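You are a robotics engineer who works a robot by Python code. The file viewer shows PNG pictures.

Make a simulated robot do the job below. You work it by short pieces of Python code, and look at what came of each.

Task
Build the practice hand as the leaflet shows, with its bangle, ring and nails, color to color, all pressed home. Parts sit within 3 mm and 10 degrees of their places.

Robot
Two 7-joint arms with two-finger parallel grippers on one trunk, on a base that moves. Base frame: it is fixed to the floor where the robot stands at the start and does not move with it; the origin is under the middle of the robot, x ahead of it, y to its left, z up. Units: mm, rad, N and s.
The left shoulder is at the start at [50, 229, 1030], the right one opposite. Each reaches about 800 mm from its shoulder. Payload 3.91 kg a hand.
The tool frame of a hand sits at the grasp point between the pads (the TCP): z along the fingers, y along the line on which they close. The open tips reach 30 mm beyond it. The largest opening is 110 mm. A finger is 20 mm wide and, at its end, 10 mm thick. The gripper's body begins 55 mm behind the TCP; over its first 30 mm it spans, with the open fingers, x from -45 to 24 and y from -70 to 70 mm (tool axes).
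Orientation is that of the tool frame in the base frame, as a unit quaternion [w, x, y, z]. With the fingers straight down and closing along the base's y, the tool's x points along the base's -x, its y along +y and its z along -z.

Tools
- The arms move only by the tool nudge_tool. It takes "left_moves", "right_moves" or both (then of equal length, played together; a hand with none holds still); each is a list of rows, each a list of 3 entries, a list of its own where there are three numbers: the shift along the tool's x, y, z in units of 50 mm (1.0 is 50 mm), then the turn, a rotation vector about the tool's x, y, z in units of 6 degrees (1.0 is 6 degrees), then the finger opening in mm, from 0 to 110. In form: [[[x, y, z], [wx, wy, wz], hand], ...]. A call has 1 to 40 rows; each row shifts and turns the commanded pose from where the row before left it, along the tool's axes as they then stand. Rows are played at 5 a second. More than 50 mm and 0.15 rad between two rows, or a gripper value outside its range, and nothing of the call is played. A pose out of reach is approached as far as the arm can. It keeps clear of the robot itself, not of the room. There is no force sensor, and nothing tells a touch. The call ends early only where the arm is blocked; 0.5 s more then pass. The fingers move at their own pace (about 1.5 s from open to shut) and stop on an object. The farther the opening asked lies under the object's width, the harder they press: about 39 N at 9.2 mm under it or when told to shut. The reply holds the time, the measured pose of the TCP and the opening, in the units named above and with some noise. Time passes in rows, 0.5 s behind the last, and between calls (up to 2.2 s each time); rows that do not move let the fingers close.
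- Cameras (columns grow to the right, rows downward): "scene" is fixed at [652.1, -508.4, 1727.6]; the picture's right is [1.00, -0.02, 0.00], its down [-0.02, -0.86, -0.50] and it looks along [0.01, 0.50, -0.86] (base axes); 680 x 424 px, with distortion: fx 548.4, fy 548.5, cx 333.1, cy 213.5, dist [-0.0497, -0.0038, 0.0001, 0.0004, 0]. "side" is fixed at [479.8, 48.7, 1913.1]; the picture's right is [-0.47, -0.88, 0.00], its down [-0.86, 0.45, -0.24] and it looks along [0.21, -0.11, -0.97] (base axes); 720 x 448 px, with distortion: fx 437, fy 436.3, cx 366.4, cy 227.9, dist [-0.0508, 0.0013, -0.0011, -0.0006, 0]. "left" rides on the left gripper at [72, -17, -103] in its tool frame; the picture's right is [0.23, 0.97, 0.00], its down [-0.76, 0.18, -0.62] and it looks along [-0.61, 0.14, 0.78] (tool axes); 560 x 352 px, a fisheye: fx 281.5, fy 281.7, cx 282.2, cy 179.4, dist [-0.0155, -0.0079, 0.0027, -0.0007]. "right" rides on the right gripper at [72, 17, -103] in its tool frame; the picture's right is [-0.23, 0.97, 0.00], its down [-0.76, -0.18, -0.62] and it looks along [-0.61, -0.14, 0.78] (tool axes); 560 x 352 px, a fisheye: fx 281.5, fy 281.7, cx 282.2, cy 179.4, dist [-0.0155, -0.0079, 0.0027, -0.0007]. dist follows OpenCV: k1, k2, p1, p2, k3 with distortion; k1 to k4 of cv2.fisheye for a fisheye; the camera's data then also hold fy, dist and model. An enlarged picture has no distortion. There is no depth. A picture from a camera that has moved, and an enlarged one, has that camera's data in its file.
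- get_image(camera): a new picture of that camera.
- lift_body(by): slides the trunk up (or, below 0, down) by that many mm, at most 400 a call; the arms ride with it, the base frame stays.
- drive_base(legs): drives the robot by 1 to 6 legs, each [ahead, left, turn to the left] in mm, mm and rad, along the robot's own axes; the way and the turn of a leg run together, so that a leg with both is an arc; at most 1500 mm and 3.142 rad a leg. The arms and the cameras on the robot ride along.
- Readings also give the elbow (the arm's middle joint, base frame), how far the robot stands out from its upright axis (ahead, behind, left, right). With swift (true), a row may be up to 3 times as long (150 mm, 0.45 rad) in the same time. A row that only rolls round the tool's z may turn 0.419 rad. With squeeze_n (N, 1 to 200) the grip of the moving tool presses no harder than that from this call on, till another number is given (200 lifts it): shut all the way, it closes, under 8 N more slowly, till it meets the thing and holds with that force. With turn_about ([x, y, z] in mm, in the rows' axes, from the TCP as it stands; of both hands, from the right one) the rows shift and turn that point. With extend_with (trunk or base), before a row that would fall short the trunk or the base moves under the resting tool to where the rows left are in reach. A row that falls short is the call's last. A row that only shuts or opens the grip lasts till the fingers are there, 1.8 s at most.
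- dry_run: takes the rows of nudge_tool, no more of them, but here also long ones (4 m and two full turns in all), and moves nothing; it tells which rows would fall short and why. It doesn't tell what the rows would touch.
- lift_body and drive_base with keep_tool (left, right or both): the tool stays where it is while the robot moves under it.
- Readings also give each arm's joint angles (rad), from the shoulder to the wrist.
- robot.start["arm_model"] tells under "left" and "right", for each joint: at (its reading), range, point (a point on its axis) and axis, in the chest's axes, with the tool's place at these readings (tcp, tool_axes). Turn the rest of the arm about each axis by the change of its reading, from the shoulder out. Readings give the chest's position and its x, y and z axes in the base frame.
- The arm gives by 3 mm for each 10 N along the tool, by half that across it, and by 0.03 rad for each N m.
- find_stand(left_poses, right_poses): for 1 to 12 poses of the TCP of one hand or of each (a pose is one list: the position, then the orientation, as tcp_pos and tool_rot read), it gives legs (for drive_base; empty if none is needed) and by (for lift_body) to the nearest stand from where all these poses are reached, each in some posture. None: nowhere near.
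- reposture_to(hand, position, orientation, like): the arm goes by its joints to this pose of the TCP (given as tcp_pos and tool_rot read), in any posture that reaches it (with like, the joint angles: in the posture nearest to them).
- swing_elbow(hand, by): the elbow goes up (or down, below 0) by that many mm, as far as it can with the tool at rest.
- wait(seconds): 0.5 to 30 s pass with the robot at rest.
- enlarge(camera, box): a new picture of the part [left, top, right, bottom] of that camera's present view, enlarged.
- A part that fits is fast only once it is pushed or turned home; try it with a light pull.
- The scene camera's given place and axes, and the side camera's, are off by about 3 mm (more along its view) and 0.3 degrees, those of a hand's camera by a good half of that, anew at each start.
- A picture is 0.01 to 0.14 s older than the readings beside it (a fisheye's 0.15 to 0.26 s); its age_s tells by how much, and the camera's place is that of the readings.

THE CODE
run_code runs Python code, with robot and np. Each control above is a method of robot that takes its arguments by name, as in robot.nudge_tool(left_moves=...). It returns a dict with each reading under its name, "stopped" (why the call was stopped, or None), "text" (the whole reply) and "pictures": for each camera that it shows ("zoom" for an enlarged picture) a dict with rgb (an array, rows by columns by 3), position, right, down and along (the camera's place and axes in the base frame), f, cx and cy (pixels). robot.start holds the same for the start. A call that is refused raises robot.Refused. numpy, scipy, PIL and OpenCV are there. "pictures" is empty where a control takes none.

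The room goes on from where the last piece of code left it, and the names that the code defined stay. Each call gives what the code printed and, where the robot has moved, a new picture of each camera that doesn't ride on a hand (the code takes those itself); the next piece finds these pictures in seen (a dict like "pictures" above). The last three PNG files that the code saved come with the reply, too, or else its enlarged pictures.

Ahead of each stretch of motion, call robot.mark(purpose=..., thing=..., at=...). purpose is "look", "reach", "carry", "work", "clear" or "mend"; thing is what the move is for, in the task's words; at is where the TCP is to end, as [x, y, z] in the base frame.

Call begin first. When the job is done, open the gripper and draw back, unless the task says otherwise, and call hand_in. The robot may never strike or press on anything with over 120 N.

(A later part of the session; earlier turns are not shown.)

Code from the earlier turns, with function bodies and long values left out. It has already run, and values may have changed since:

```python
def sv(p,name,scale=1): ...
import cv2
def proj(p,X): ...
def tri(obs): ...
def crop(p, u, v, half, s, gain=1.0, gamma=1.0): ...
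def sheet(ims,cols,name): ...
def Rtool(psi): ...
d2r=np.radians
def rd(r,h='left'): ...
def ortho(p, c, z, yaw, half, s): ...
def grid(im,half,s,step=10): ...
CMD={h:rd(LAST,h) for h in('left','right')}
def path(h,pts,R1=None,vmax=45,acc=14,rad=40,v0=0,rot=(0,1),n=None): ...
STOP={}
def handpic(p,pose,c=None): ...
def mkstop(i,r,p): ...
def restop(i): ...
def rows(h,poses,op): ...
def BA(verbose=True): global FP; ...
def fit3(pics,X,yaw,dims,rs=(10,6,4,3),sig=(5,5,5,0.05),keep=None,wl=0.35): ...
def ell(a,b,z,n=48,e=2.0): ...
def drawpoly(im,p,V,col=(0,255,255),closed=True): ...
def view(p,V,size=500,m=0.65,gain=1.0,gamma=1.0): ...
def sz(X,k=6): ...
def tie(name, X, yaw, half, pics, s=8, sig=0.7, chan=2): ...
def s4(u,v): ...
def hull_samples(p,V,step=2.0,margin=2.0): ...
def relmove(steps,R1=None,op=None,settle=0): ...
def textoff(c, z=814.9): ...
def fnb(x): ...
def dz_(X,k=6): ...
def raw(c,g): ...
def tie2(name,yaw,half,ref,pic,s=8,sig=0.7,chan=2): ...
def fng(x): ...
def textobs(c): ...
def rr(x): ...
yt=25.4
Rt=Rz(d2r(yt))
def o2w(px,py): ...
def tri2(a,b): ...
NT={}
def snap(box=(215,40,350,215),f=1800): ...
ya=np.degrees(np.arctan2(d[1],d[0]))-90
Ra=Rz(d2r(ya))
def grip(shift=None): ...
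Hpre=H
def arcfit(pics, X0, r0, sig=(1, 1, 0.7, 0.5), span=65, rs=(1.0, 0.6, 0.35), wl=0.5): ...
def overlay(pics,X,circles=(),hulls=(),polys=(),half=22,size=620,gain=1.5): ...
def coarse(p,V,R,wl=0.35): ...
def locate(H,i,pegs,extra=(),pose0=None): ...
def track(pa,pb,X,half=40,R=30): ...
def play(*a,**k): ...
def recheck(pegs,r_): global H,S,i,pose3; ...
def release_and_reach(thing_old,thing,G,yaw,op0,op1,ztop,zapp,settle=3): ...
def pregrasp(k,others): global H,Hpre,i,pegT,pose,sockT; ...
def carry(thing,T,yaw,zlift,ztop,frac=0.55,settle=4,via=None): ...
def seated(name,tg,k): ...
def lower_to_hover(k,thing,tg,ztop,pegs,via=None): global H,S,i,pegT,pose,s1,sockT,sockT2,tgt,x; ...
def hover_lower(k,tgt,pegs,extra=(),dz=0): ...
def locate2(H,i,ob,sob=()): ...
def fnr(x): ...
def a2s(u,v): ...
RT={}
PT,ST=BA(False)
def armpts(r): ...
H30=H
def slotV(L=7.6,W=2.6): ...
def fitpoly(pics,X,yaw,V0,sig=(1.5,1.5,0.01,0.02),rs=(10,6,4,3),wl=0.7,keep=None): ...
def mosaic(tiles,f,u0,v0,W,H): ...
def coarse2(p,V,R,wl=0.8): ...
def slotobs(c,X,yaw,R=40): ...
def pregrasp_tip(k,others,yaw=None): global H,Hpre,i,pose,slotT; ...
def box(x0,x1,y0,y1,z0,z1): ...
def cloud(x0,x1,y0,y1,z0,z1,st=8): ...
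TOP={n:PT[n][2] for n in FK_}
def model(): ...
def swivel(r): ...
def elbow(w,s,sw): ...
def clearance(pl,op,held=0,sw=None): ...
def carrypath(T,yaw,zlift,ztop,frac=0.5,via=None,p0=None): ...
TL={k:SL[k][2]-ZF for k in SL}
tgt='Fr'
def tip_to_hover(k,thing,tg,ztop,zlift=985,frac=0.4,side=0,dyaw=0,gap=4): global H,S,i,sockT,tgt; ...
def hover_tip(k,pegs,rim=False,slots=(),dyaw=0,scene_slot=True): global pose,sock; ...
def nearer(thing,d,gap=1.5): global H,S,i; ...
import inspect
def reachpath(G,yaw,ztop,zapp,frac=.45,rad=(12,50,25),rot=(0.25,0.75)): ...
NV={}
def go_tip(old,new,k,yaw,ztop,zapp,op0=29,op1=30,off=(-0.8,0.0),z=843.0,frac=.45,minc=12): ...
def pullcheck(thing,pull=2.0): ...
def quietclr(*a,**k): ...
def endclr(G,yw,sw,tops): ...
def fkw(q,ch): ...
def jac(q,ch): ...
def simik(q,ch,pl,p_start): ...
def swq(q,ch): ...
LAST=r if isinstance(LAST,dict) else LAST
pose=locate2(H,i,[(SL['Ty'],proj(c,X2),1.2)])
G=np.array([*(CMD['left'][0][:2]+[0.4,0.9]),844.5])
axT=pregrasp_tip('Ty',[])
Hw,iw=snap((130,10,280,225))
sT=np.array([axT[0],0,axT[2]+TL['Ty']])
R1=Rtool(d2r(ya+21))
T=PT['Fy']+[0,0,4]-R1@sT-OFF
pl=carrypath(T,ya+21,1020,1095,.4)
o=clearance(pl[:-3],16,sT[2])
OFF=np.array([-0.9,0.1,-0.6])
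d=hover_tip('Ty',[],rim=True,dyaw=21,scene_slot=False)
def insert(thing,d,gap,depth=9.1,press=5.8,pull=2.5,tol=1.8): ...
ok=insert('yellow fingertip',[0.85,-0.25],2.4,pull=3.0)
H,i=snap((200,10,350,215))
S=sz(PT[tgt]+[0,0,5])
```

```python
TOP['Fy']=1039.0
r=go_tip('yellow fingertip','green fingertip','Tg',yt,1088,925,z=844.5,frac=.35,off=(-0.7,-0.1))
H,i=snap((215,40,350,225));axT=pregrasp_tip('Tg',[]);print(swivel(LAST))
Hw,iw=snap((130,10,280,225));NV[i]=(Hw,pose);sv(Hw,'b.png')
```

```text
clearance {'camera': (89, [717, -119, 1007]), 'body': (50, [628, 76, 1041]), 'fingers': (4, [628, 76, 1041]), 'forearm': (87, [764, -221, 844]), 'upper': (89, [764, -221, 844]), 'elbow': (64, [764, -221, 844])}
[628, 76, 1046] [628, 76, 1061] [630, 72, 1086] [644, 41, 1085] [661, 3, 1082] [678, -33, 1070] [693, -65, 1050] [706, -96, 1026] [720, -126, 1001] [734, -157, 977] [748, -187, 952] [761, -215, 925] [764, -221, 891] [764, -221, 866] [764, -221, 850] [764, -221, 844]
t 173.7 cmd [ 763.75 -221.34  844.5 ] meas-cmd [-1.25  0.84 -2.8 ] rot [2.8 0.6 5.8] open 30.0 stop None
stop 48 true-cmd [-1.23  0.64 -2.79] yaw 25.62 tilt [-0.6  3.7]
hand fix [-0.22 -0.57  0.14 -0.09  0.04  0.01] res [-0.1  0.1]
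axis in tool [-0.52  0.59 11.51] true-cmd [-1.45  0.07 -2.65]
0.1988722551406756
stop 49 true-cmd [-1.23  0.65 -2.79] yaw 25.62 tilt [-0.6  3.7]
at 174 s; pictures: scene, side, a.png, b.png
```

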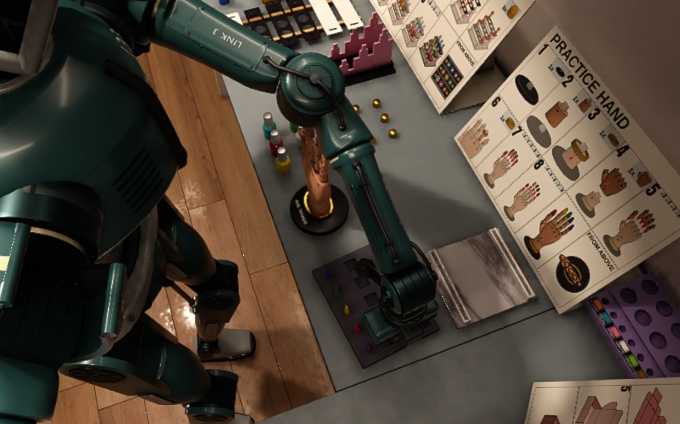

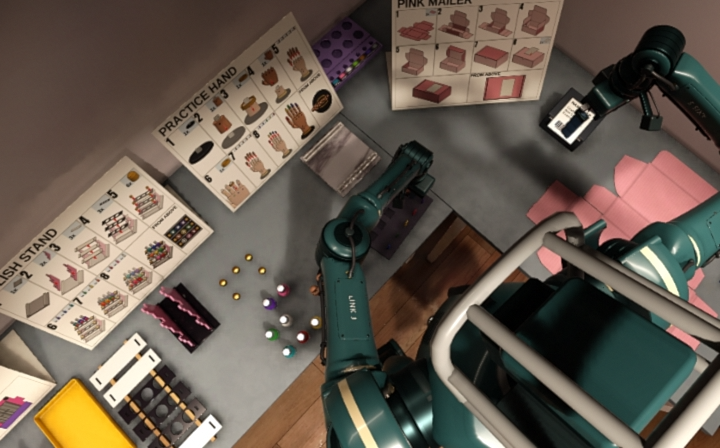

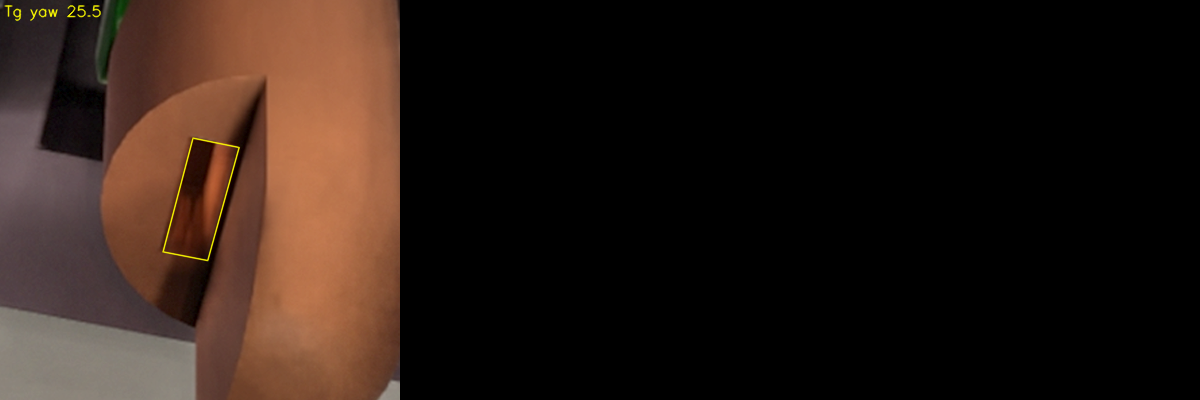

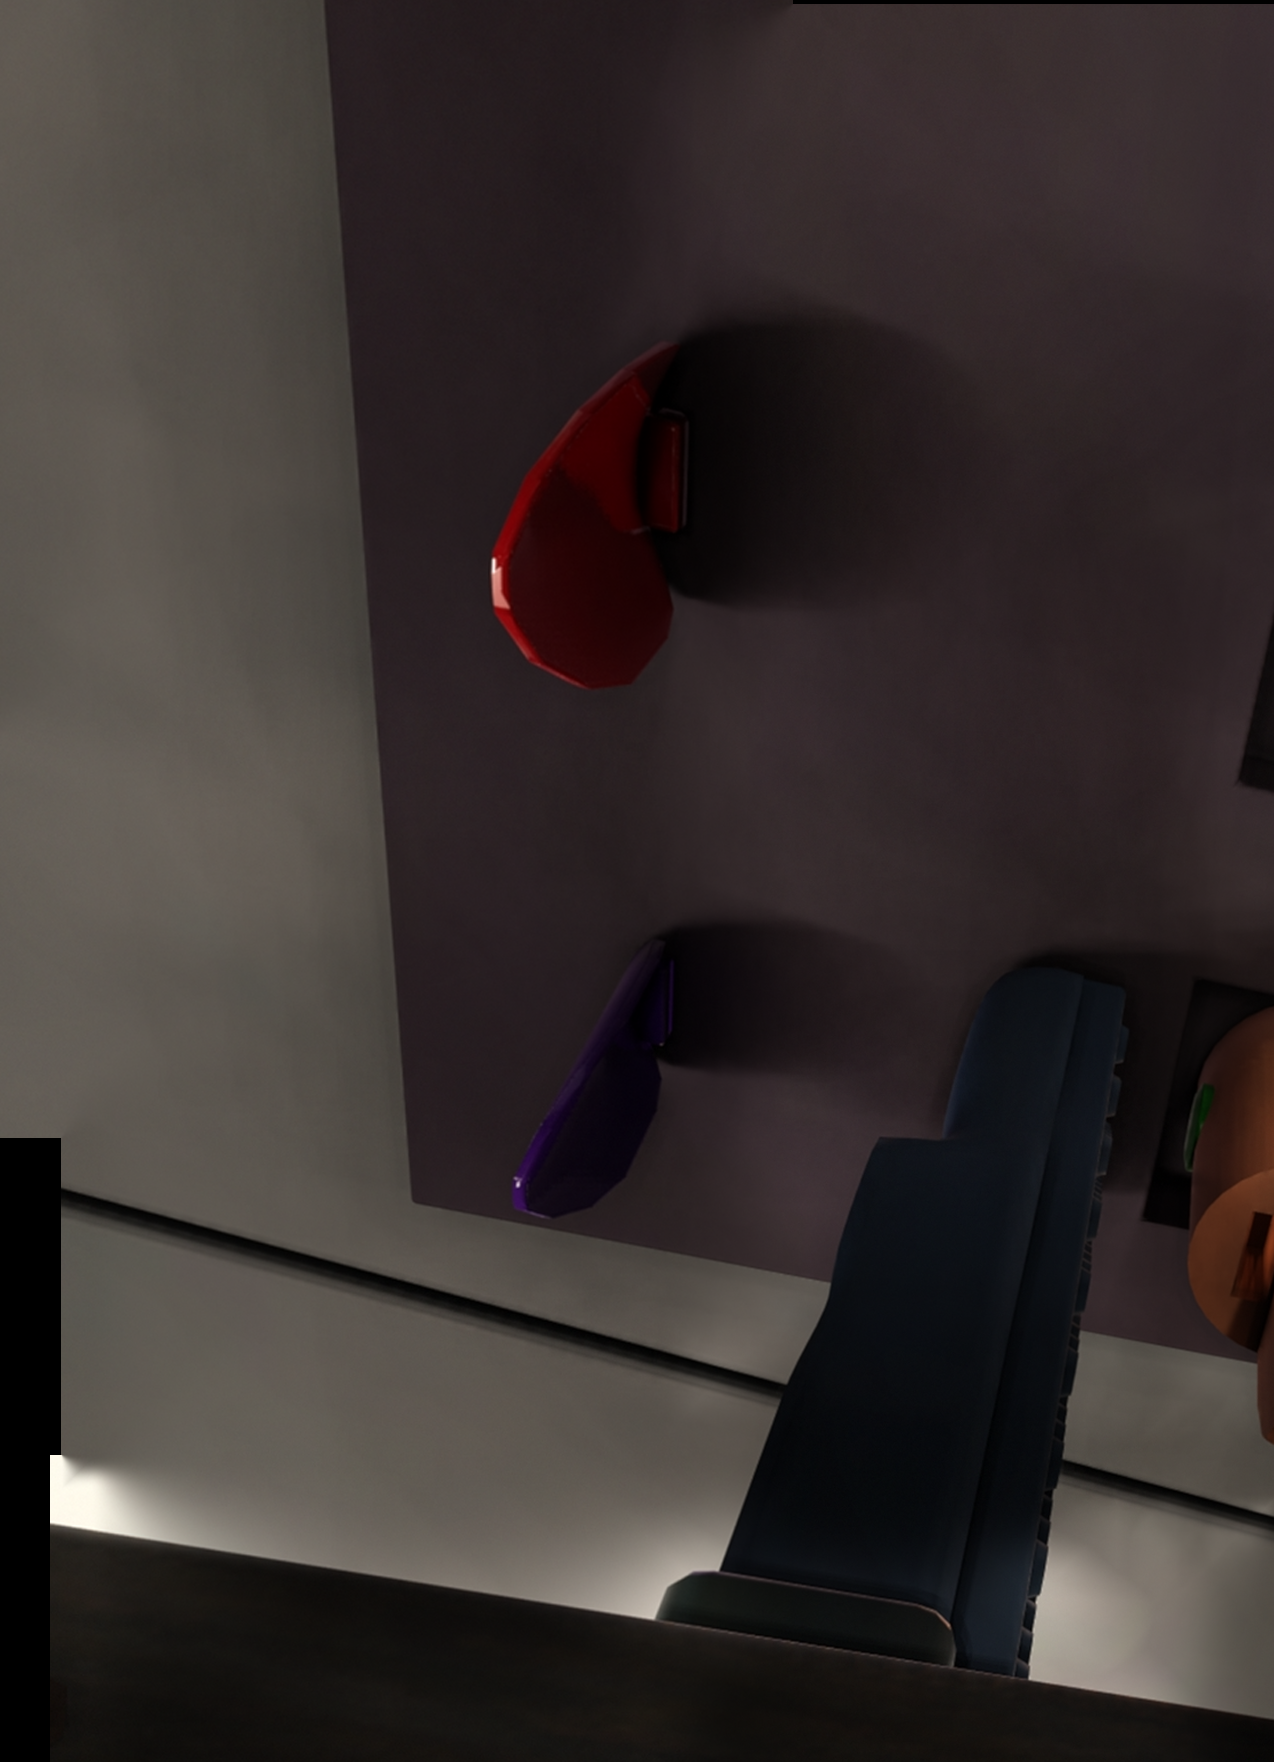

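```python
SW={c_:PT['F'+c_]-[0,0,9.1]+Ra@[-3.25,0,TL['T'+c_]] for c_ in 'rygbp'};print(SW)
sT=np.array([axT[0],0,axT[2]+TL['Tg']]);R1=Rtool(d2r(ya));OFF=np.array([-1.2,0.4,-1.0]);T=PT['Fg']+[0,0,3.5]-R1@sT-OFF;print(T)
pl=carrypath(T,ya,915,1093,.7);print(' '.join(str(np.round(p).astype(int).tolist()) for p,R in pl));o=clearance(pl[:-3],16,sT[2])
assert o['held'][0]>4 and o['fingers'][0]>4 and o['forearm'][0]>20 and o['camera'][0]>20
tip_to_hover('Tg','green fingertip','Fg',1093,zlift=915,frac=0.7,gap=3.5)
d=hover_tip('Tg',[],rim=True,slots=[SW['y'],SW['r']],scene_slot=False);print(d,swivel(LAST))
```

```text
{'r': array([615.441,  99.902, 970.286]), 'y': array([ 623.543,   74.746, 1020.65 ]), 'g': array([ 631.179,   51.451, 1029.983]), 'b': array([ 638.414,   29.554, 1025.329]), 'p': array([ 646.451,    5.297, 1010.405])}
[ 635.303   52.562 1055.094]
[764, -221, 850] [764, -221, 863] [764, -221, 885] [760, -214, 914] [750, -191, 943] [736, -163, 969] [723, -135, 995] [710, -107, 1021] [697, -79, 1048] [683, -50, 1073] [668, -16, 1089] [651, 18, 1093] [638, 46, 1092] [635, 53, 1074] [635, 53, 1060] [635, 53, 1055]
clearance {'camera': (90, [720, -128, 1002]), 'body': (98, [693, -71, 1054]), 'fingers': (17, [642, 39, 1093]), 'forearm': (78, [764, -221, 846]), 'upper': (78, [764, -221, 846]), 'elbow': (54, [764, -221, 846]), 'held': (7, [645, 32, 1093])}
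t 174.5 cmd [ 763.75 -221.34  844.5 ] meas-cmd [-1.15  0.94 -2.7 ] rot [2.8 0.6 5.8] open 16.3 stop None
clearance {'camera': (90, [720, -128, 1002]), 'body': (98, [693, -71, 1054]), 'fingers': (17, [642, 39, 1093]), 'forearm': (78, [764, -221, 846]), 'upper': (78, [764, -221, 846]), 'elbow': (54, [764, -221, 846]), 'held': (7, [645, 32, 1093])}
t 178.6 cmd [ 635.3    52.56 1055.09] meas-cmd [-2.4  -0.46 -1.79] rot [ 1.6 -1.2  0.4] open 16.3 stop None
stop 50 true-cmd [-2.14 -0.23 -1.52] yaw 18.23 tilt [0.4 1.8]
hand fix [ 0.32  0.11 -0.52 -2.02 -1.12 -1.12] res [ 0.1  0.1 -0.2 -0.2 -0.1 -1.1  0.4  1.1]
rim [ 0.4   0.25 -0.  ] 0.04
hand fix [ 0.12  0.04 -0.47 -1.96 -2.04 -2.87] res [ 0.   0.1  0.  -0.1  1.1 -1.   0.8  1.  -2.2 -0. ]
fix [ 0.12  0.03 -0.53 -2.05 -2.11 -3.42  0.03 -0.06  0.06] res [-0.   0.1  0.1 -0.1  1.1 -0.9  0.7  0.9 -2.1  0.1  0.1  0. ] slot yaw 17.0
to go by slot [ 0.8   0.6  -2.39] by rim [ 0.67  0.65 -2.39] r 8.6 0.04 true-cmd [-2.02 -0.21 -2.05]
[ 0.733  0.629 -2.394] 0.23558118373797532
at 179 s; pictures: scene, side, a.png, b.png
```

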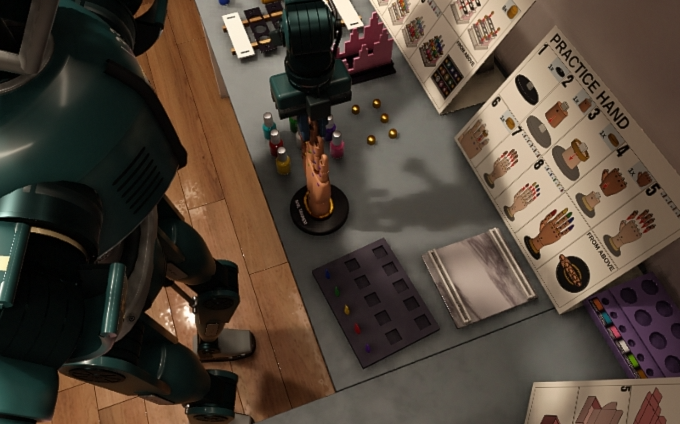

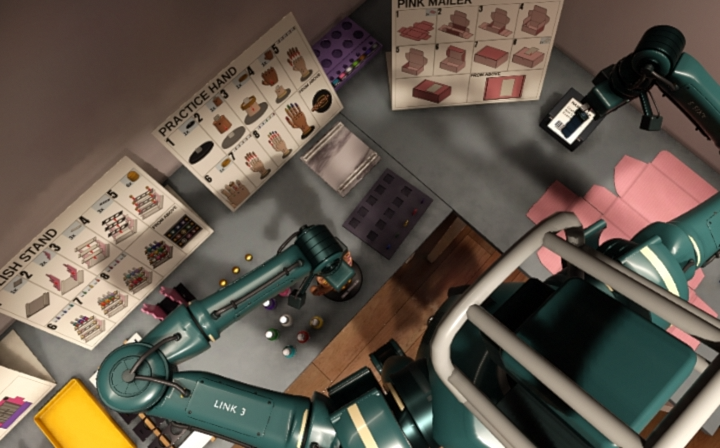

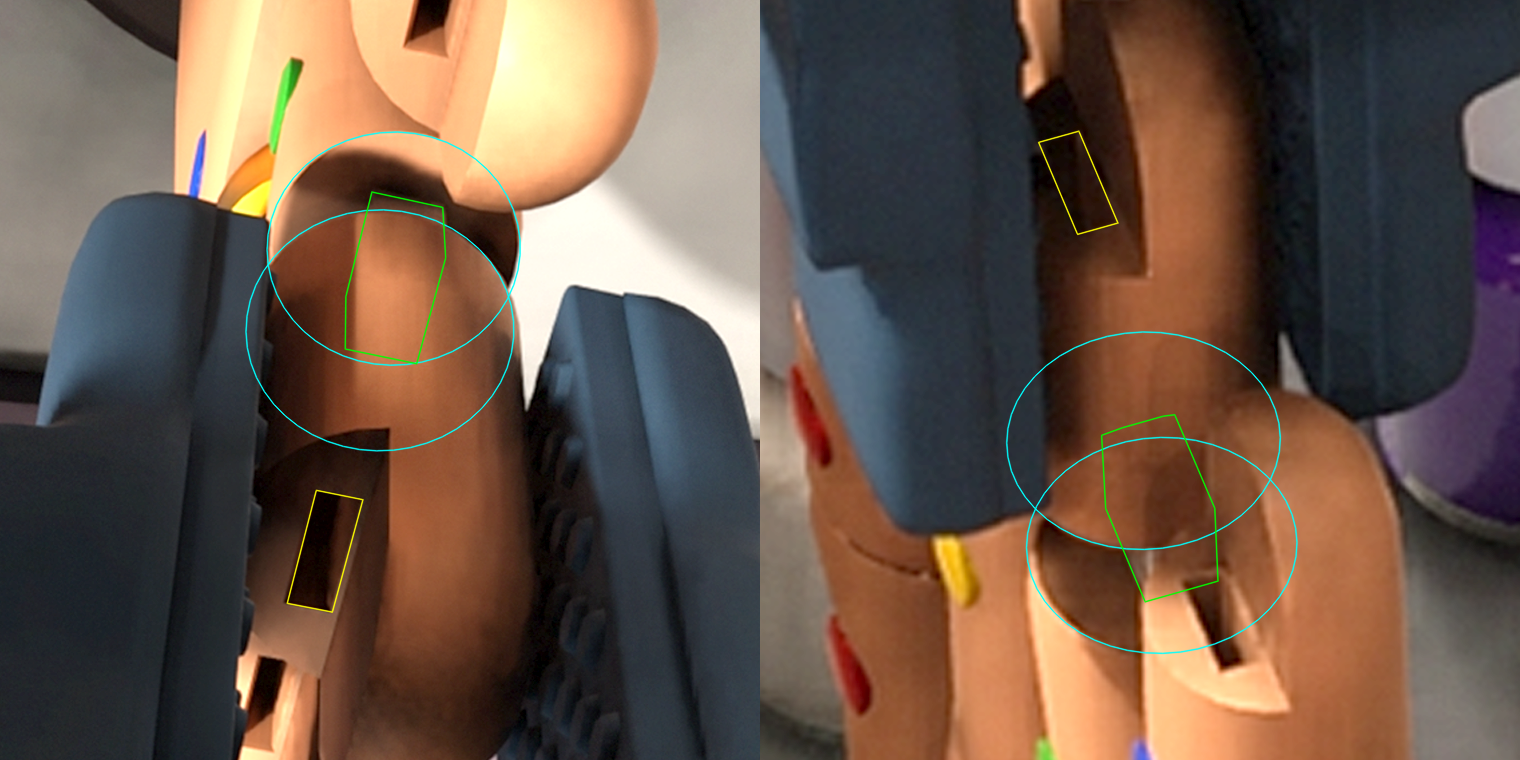

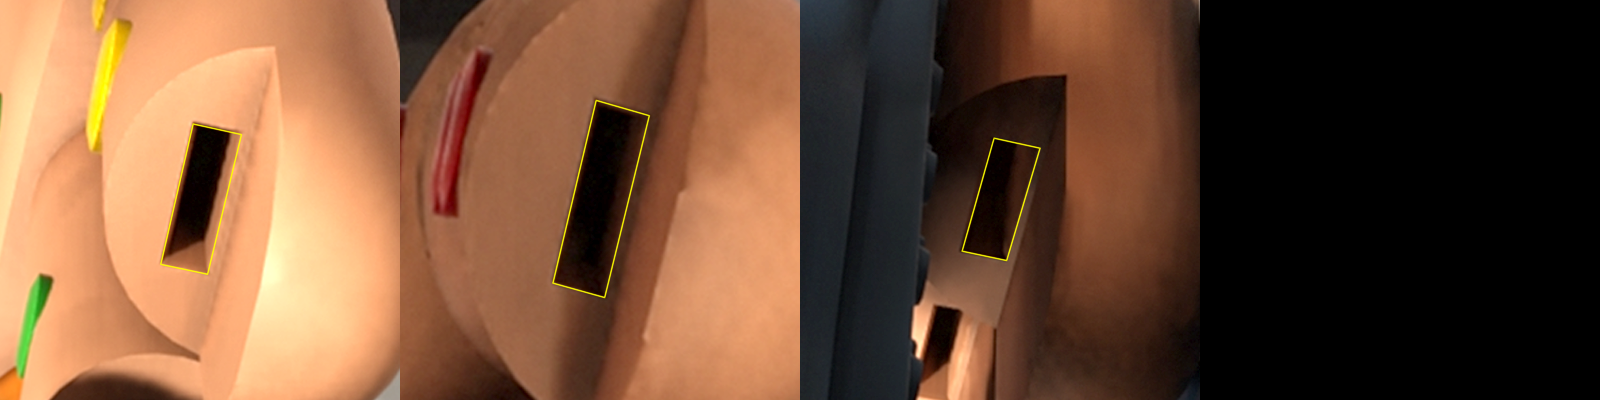

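```python
HV={'g_hover':(H,pose,S)}
ok=insert('green fingertip',[0.75,0.45],2.4,pull=3.0);print(ok,CMD['left'][0],rd(LAST)[0])
H,i=snap((200,10,350,215));S=sz(PT[tgt]+[0,0,5]);HV['g_seat']=(H,i,S)
sheet([cv2.resize(H['rgb'],None,fx=.6,fy=.6),crop(S,340,212,(110,150),3.0,gain=1.4,gamma=0.8)['rgb']],2,'b.png')
```

```text
t 179.7 cmd [ 636.05   53.01 1047.69] meas-cmd [-1.55 -0.31 -0.19] rot [2.8 0.4 0.4] open 16.3 stop None
t 180.8 cmd [ 636.05   53.01 1037.79] meas-cmd [-1.95 -0.91  3.11] rot [ 4.4 -0.7 -1.3] open 16.3 stop None
pressed: above expected seat by -0.90
t 181.7 cmd [ 636.05   53.01 1043.9 ] meas-cmd [-1.85 -0.71 -2.9 ] rot [ 2.8  0.4 -1.3] open 16.3 stop None
pulled: gave 0.10
True [ 636.053   53.012 1043.9  ] [ 634.2   52.3 1041. ]
stop 51 true-cmd [-1.71 -0.35 -2.26] yaw 18.11 tilt [-1.1  2.3]
at 182 s; pictures: scene, side, b.png
```

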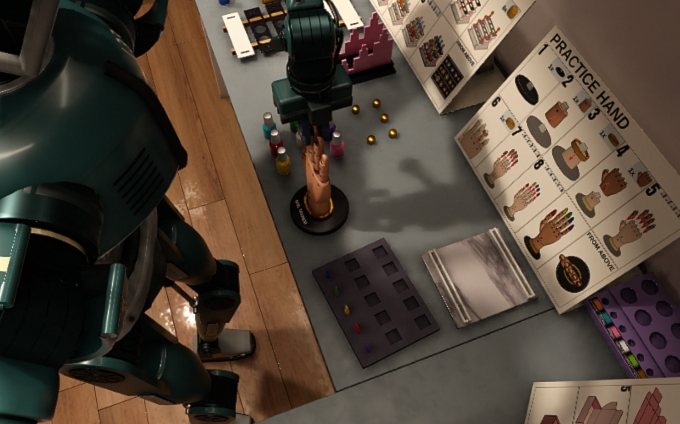

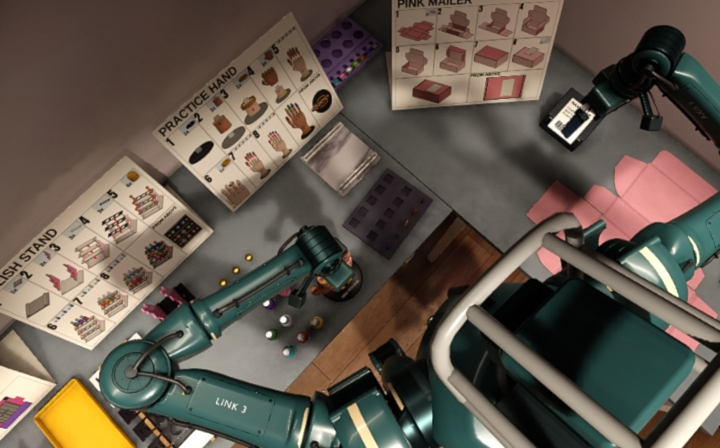

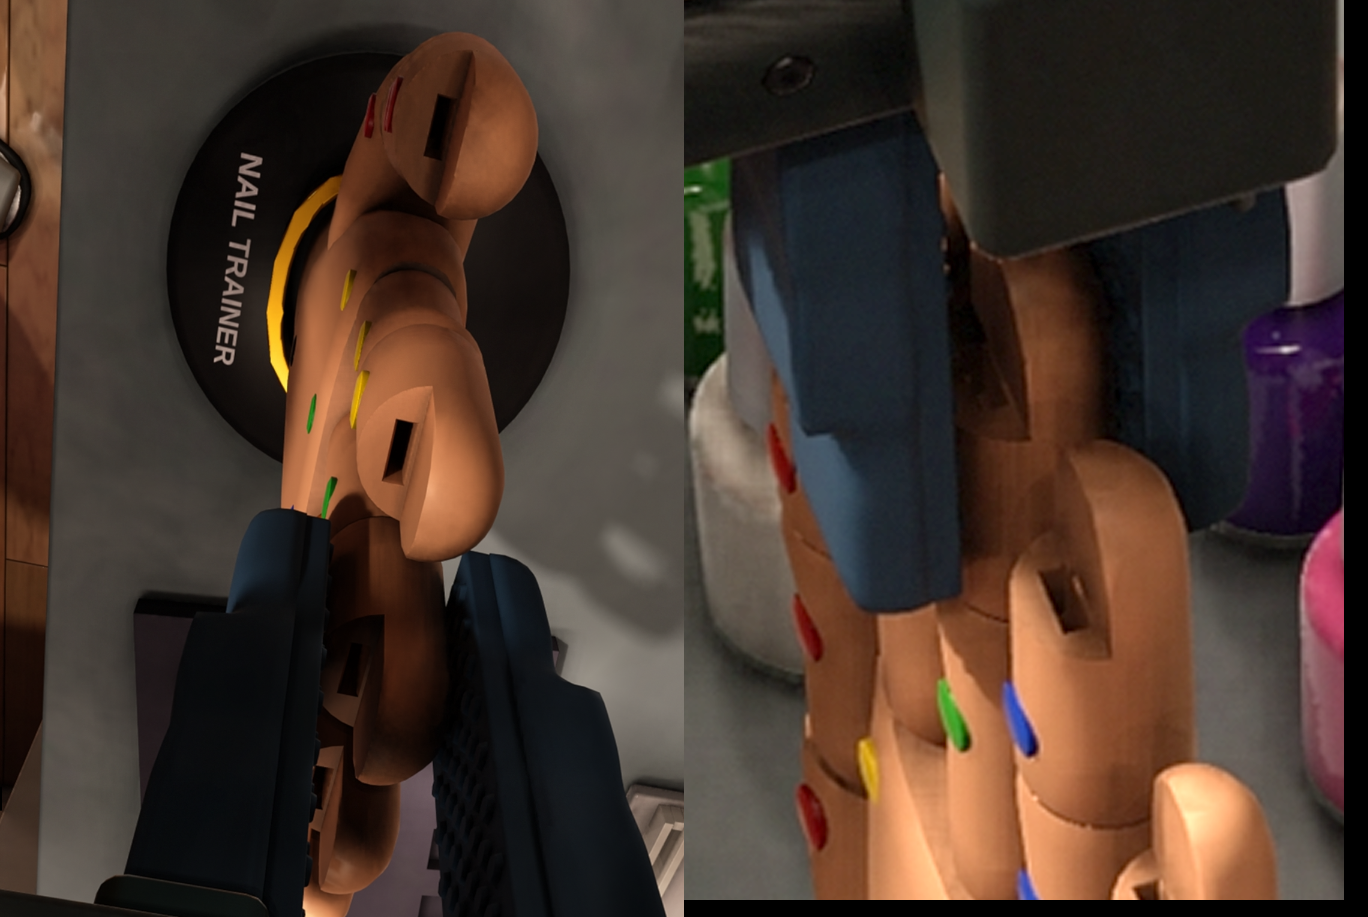

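```python
TOP['Fg']=1048.0
print(NT, list(NV))
NS_={k:sz(np.array(NT[k])-[0,0,20]) for k in NT};ND_={k:dz_(np.array(NT[k])-[0,0,20]) for k in NT}
NC={j:handpic(NV[j][0],NV[j][1]) for j in NV}
NC[30]=handpic(H30,(STOP[30][0]+[0.6,-1.5,0.3],STOP[30][1]))
ims=[]
for k,js in(('Nr',(48,34,38)),('Ny',(34,38,30))):
    X=np.array(NT[k])-[0,0,22]
    ims+=overlay([NC[j] for j in js]+[NS_[k]],X,half=20,size=480,gain=2.6)
sheet(ims,4,'a.png')
ims=[]
for k in NT: ims+=overlay([NS_[k]],np.array(NT[k])-[0,0,22],half=20,size=380,gain=2.6)
for k in NT: ims+=overlay([ND_[k]],np.array(NT[k])-[0,0,22],half=20,size=380,gain=2.6)
sheet(ims,5,'b.png')
```

```text
{'Nb': array([ 650.269, -108.741,  850.584]), 'Ng': array([ 666.104, -142.507,  851.899]), 'Ny': array([ 682.096, -176.437,  852.18 ]), 'Nr': array([ 697.693, -210.106,  855.261]), 'Np': array([ 714.411, -243.643,  849.524])} [34, 38, 42, 44, 48]
at 182 s; pictures: a.png, b.png
```

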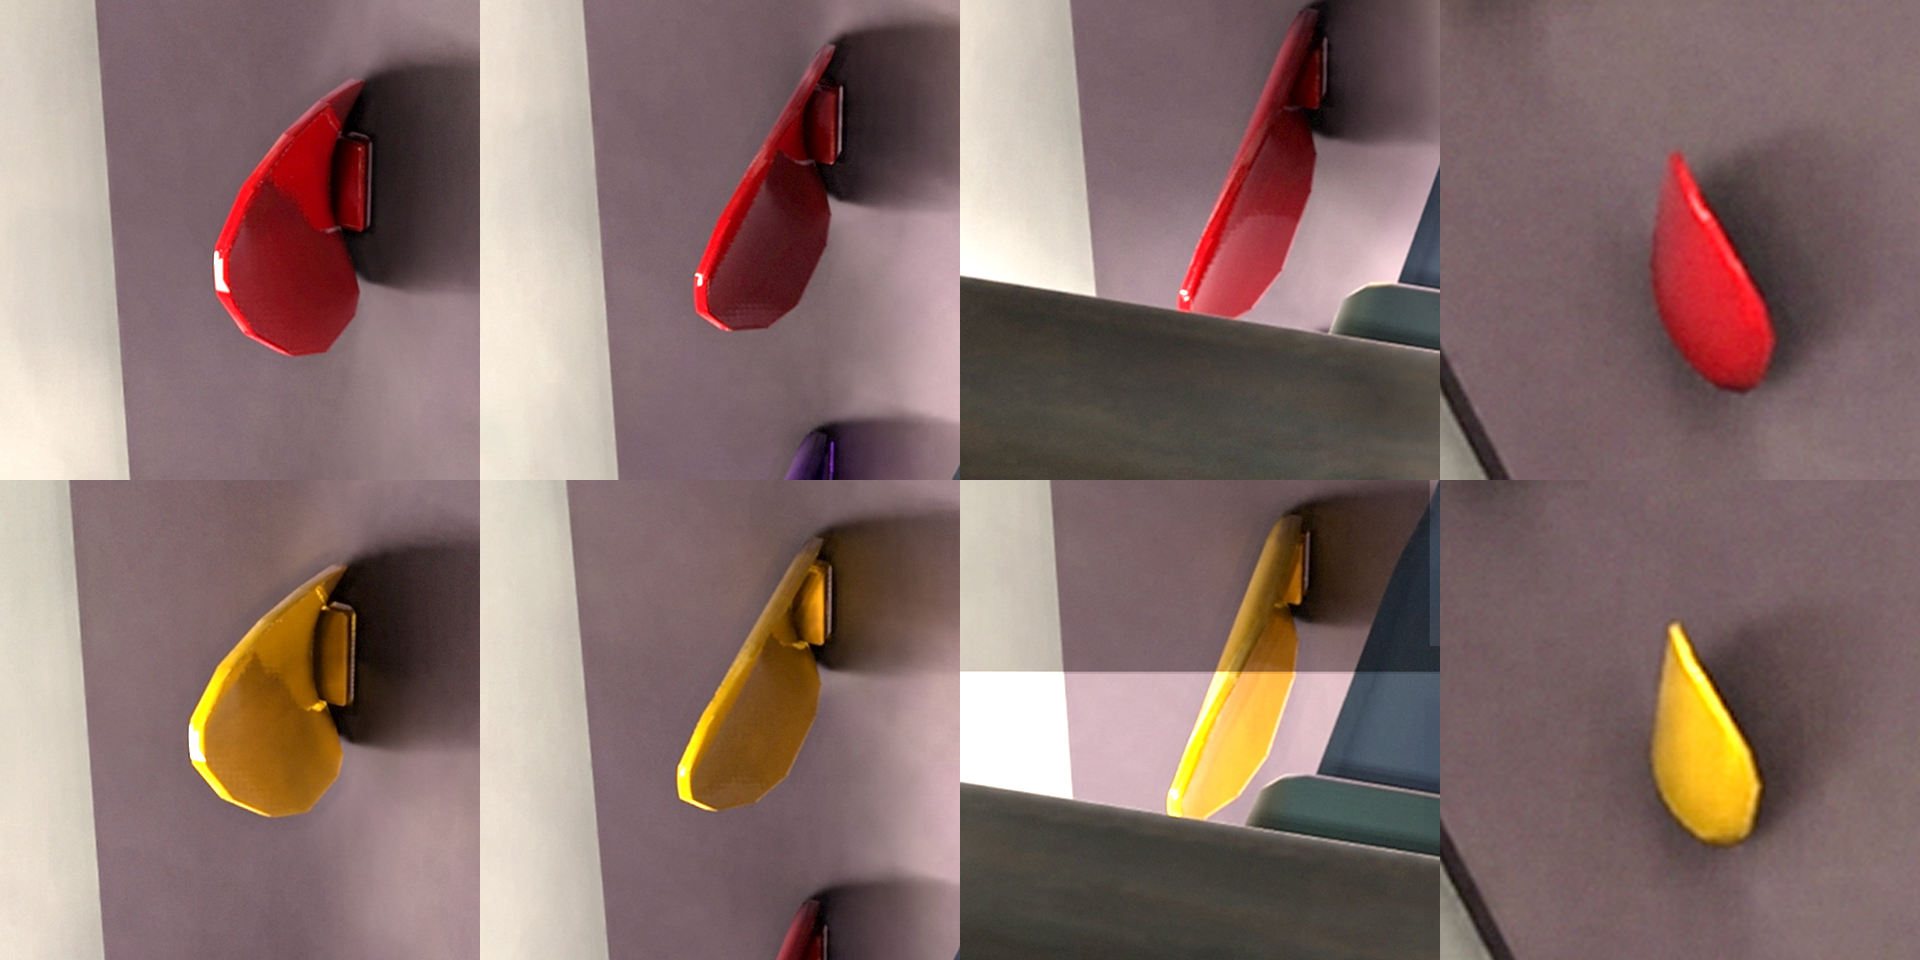

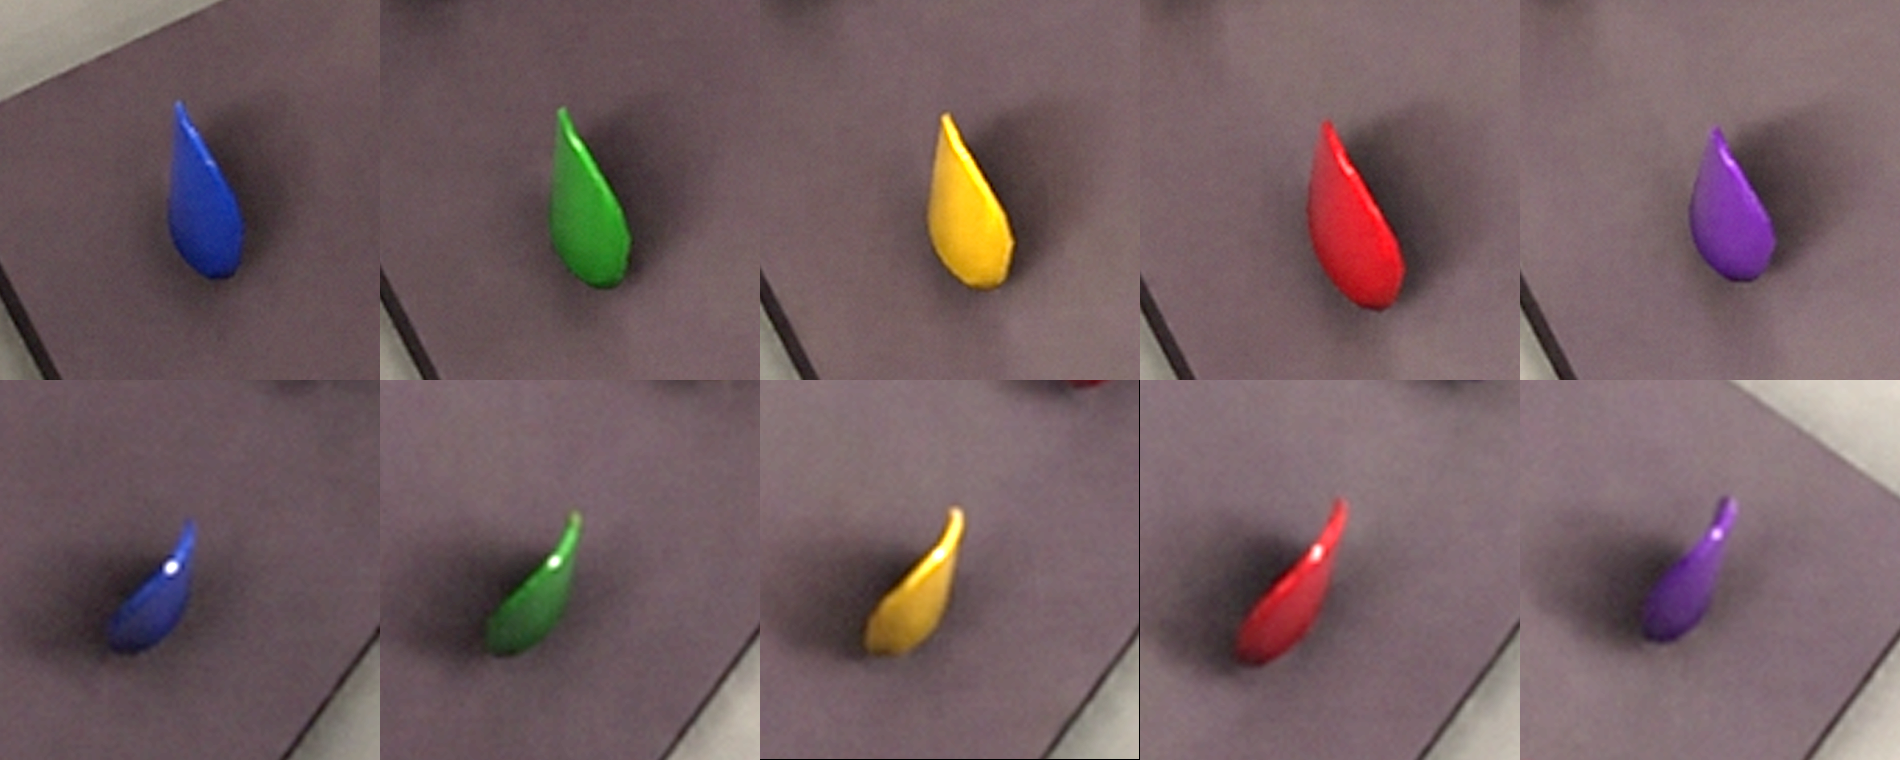

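```python
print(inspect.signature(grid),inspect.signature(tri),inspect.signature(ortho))
def bigc(c,X,half,size,gain=2.8):
    sc=c['f']/np.linalg.norm(np.array(c['position'])-X);return crop(c,*proj(c,X),half*sc,size/2/(half*sc),gain=gain,gamma=0.7)
X=np.array(NT['Nr'])-[0,0,24]
Q={j:bigc(NC[j],X,13,900) for j in(48,34)}
sheet([Q[48]['rgb'],Q[34]['rgb']],2,'a.png')
X=np.array(NT['Ny'])-[0,0,24]
QY={j:bigc(NC[j],X,13,900) for j in(34,38)}
sheet([QY[34]['rgb'],QY[38]['rgb']],2,'b.png')
```

```text
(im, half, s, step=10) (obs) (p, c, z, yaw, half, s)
at 182 s; pictures: a.png, b.png
```

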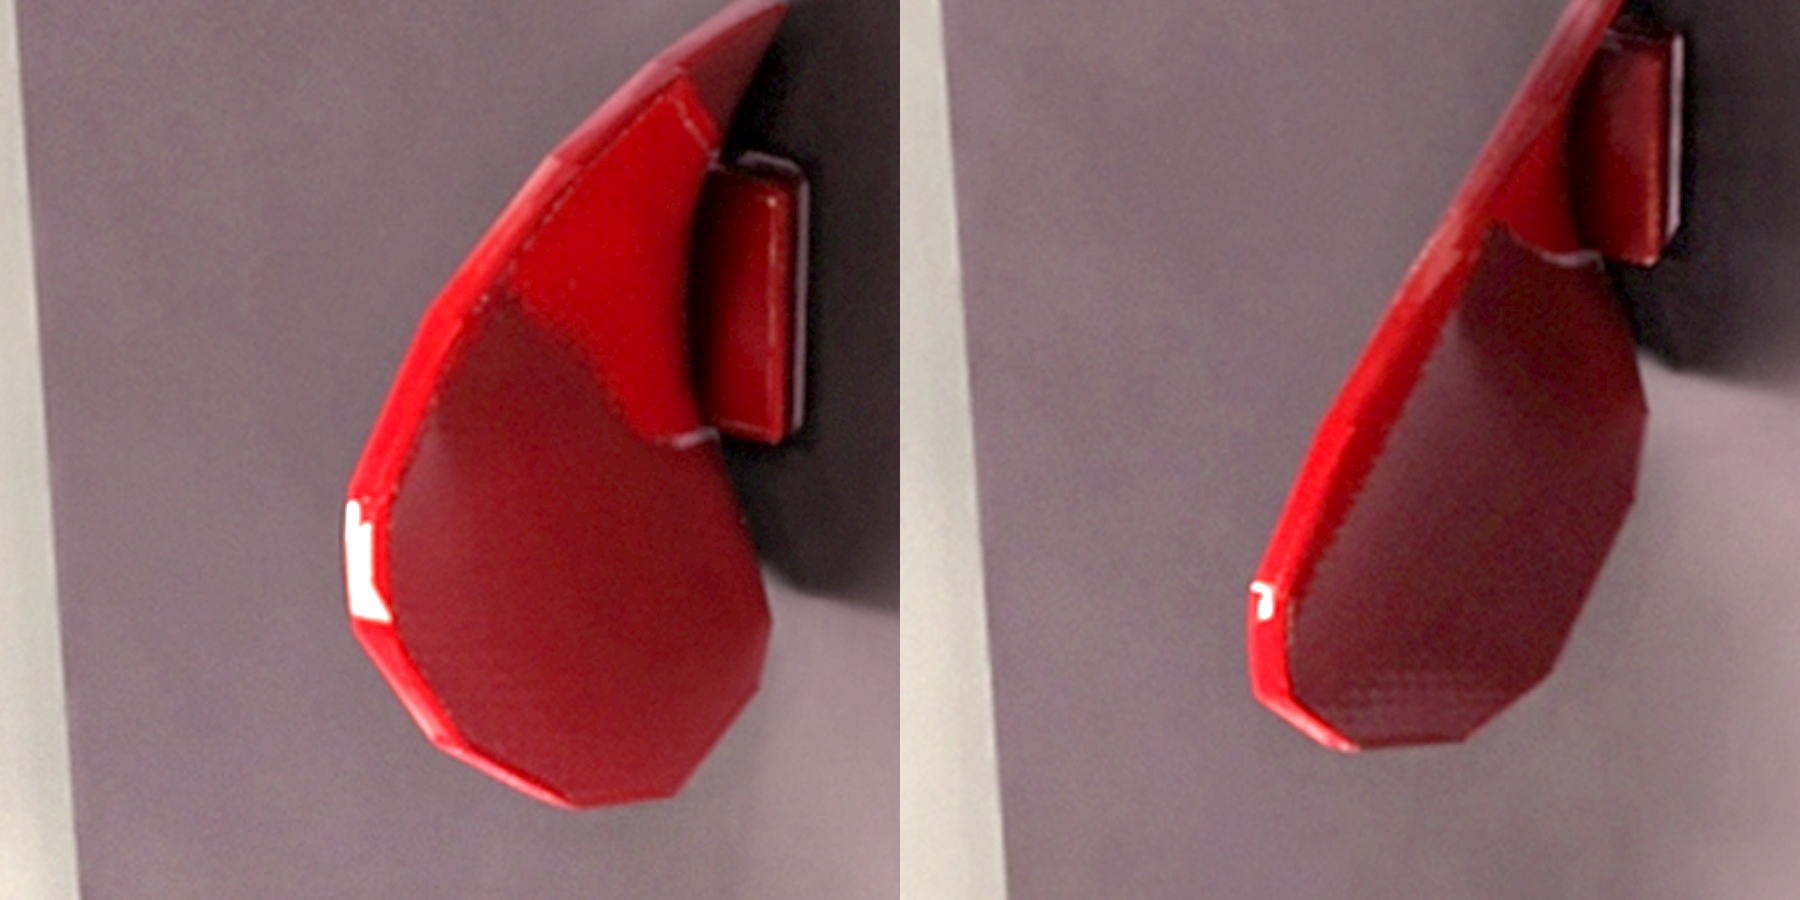

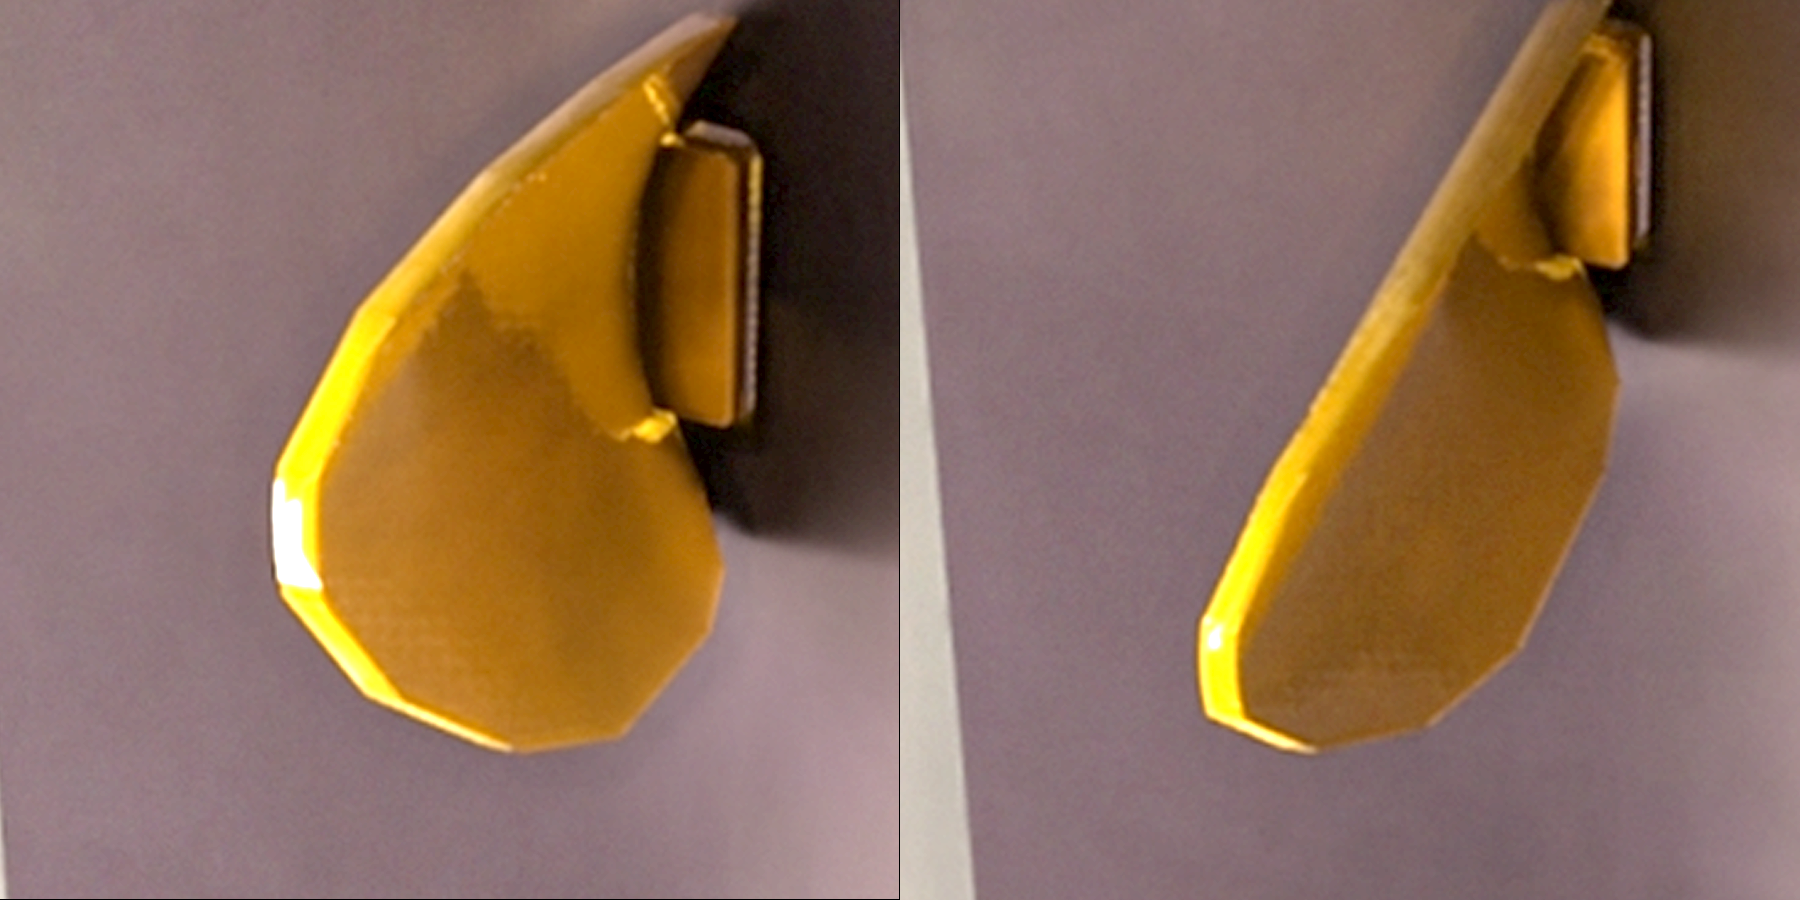

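```python
mr={'apexO-':((353,627),(353,698)),'apexI-':((393,622),(393,693)),'apexO+':((347,497),(349,595)),'v1':((433,743),(430,746)),'v2':((575,809),(565,741)),'v3':((673,796),(648,678)),'v4':((760,686),(734,503)),'v5':((771,621),(747,410)),'tab-':((778,445),(757,266)),'tab+':((780,195),(765,50)),'slot-':((803,425),(780,235)),'slot+':((807,175),(783,32))}
my={'apexO-':((282,593),(303,716)),'apexI-':((322,589),(342,708)),'apexO+':((274,470),(300,622)),'v1':((365,697),(392,750)),'v2':((522,753),(527,727)),'v3':((623,737),(618,650)),'v4':((712,628),(705,470)),'v5':((723,568),(718,380)),'tab-':((733,428),(728,270)),'slot-':((756,410),(750,240)),'slot+':((761,155),(753,35))}
for nm,m,qs in(('Nr',mr,(Q[48],Q[34])),('Ny',my,(QY[34],QY[38]))):
    O=np.array([*NT[nm][:2],810])
    for k,(a,b) in m.items():
        t=tri([(qs[0],*a),(qs[1],*b)]) if 1 else None
        Xx=t[0] if isinstance(t,tuple) else t
        print(nm,k,np.round(Rt.T@(Xx-O),2),np.round(t[1],2) if isinstance(t,tuple) else '')
```

```text
Nr apexO- [ 0.97 -1.28 31.52] [0.11 0.11]
Nr apexI- [ 1.85 -1.   31.39] [0.07 0.07]
Nr apexO+ [ 0.74  1.3  30.93] [0.1 0.1]
Nr v1 [ 1.63 -4.63 28.13] [0.06 0.06]
Nr v2 [ 3.4  -7.3  22.87] [0.01 0.01]
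Nr v3 [ 4.2  -8.32 17.52] [0.13 0.13]
Nr v4 [ 3.85 -8.25  7.56] [0.11 0.11]
Nr v5 [ 2.87 -8.    2.55] [0.09 0.09]
Nr tab- [ 2.91 -3.29  2.19] [0.03 0.03]
Nr tab+ [2.37 2.66 0.15] [0.07 0.07]
Nr slot- [ 3.12 -3.09  0.39] [0.04 0.04]
Nr slot+ [2.96 3.31 0.04] [0.03 0.03]
Ny apexO- [ 0.5  -0.15 31.09] [0.09 0.09]
Ny apexI- [ 1.25  0.01 30.7 ] [0.12 0.12]
Ny apexO+ [ 0.32  2.23 30.64] [0.14 0.14]
Ny v1 [ 1.28 -3.03 27.81] [0.24 0.24]
Ny v2 [ 3.08 -5.25 22.53] [0.12 0.12]
Ny v3 [ 3.78 -6.25 16.66] [0.06 0.06]
Ny v4 [ 3.44 -6.02  7.  ] [0.07 0.07]
Ny v5 [ 2.5  -5.79  2.29] [0.08 0.08]
Ny tab- [ 2.69 -2.13  2.2 ] [0.12 0.12]
Ny slot- [ 2.86 -1.98  0.47] [0.11 0.11]
Ny slot+ [ 2.66  4.22 -0.22] [0.13 0.13]
at 182 s; pictures: none, as the robot has not moved
```

```python
def planeview(c,O,ex,ez,hx,hz,s=20,gain=1.8):
    a,b=np.meshgrid(np.arange(hx[0],hx[1],1/s),np.arange(hz[1],hz[0],-1/s));P=O+a[...,None]*ex+b[...,None]*ez
    uv=proj(c,P.reshape(-1,3)).reshape(*a.shape,2).astype(np.float32)
    im=cv2.remap(np.asarray(c['rgb']),uv[...,0],uv[...,1],cv2.INTER_CUBIC);im=np.clip(255*(im/255.*gain)**.75,0,255).astype(np.uint8).copy()
    for z in range(int(np.ceil(hz[0]/5))*5,int(hz[1])+1,5): y=int((hz[1]-z)*s);cv2.line(im,(0,y),(im.shape[1],y),(0,255,255),1);cv2.putText(im,str(z),(2,y-2),0,.5,(0,255,255),1)
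    for x in range(int(np.ceil(hx[0]/5))*5,int(hx[1])+1,5): y=int((x-hx[0])*s);cv2.line(im,(y,0),(y,im.shape[0]),(0,255,255),1)
    return im
Z=np.array([0,0,1.]);ims=[]
c44=handpic(Hpre if 0 else NV[44][0],NV[44][1])
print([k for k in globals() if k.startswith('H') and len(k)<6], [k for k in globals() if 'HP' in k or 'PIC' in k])
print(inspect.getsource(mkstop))
```

```text
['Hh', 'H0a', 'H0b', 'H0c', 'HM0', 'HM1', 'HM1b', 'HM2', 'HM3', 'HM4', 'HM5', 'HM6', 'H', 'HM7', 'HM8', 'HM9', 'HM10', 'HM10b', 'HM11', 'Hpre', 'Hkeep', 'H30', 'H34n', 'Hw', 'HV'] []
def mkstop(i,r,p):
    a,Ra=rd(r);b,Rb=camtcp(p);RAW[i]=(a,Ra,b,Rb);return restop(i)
at 182 s; pictures: none, as the robot has not moved
```

```python
ims=[]
for c_ in 'bp':
    Sx=sz(SW[c_]+[0,0,5])
    for xf in(1.5,2.0):
        ims.append(planeview(Sx,SW[c_]+Ra@[xf,0,0],Ra[:,1],Z,(-11,11),(-5,25),s=20,gain=1.2))
sheet(ims,4,'a.png')
ims=[]
for c_ in 'bp':
    Sx=sz(SW[c_]+[0,0,5]);R_=RT['F'+c_];ax=SW[c_]+Ra@[3.25,0,0]
    ims+=overlay([Sx],SW[c_]+[0,0,7],[(ax,R_)],[],[slotV()@Ra.T+SW[c_],np.array([[-1.5,-R_,0],[-1.5,R_,0],[-1.5,R_,17],[-1.5,-R_,17]])@Ra.T+ax],half=15,size=800,gain=1.1)
sheet(ims,2,'b.png')
```

```text
at 182 s; pictures: a.png, b.png
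```

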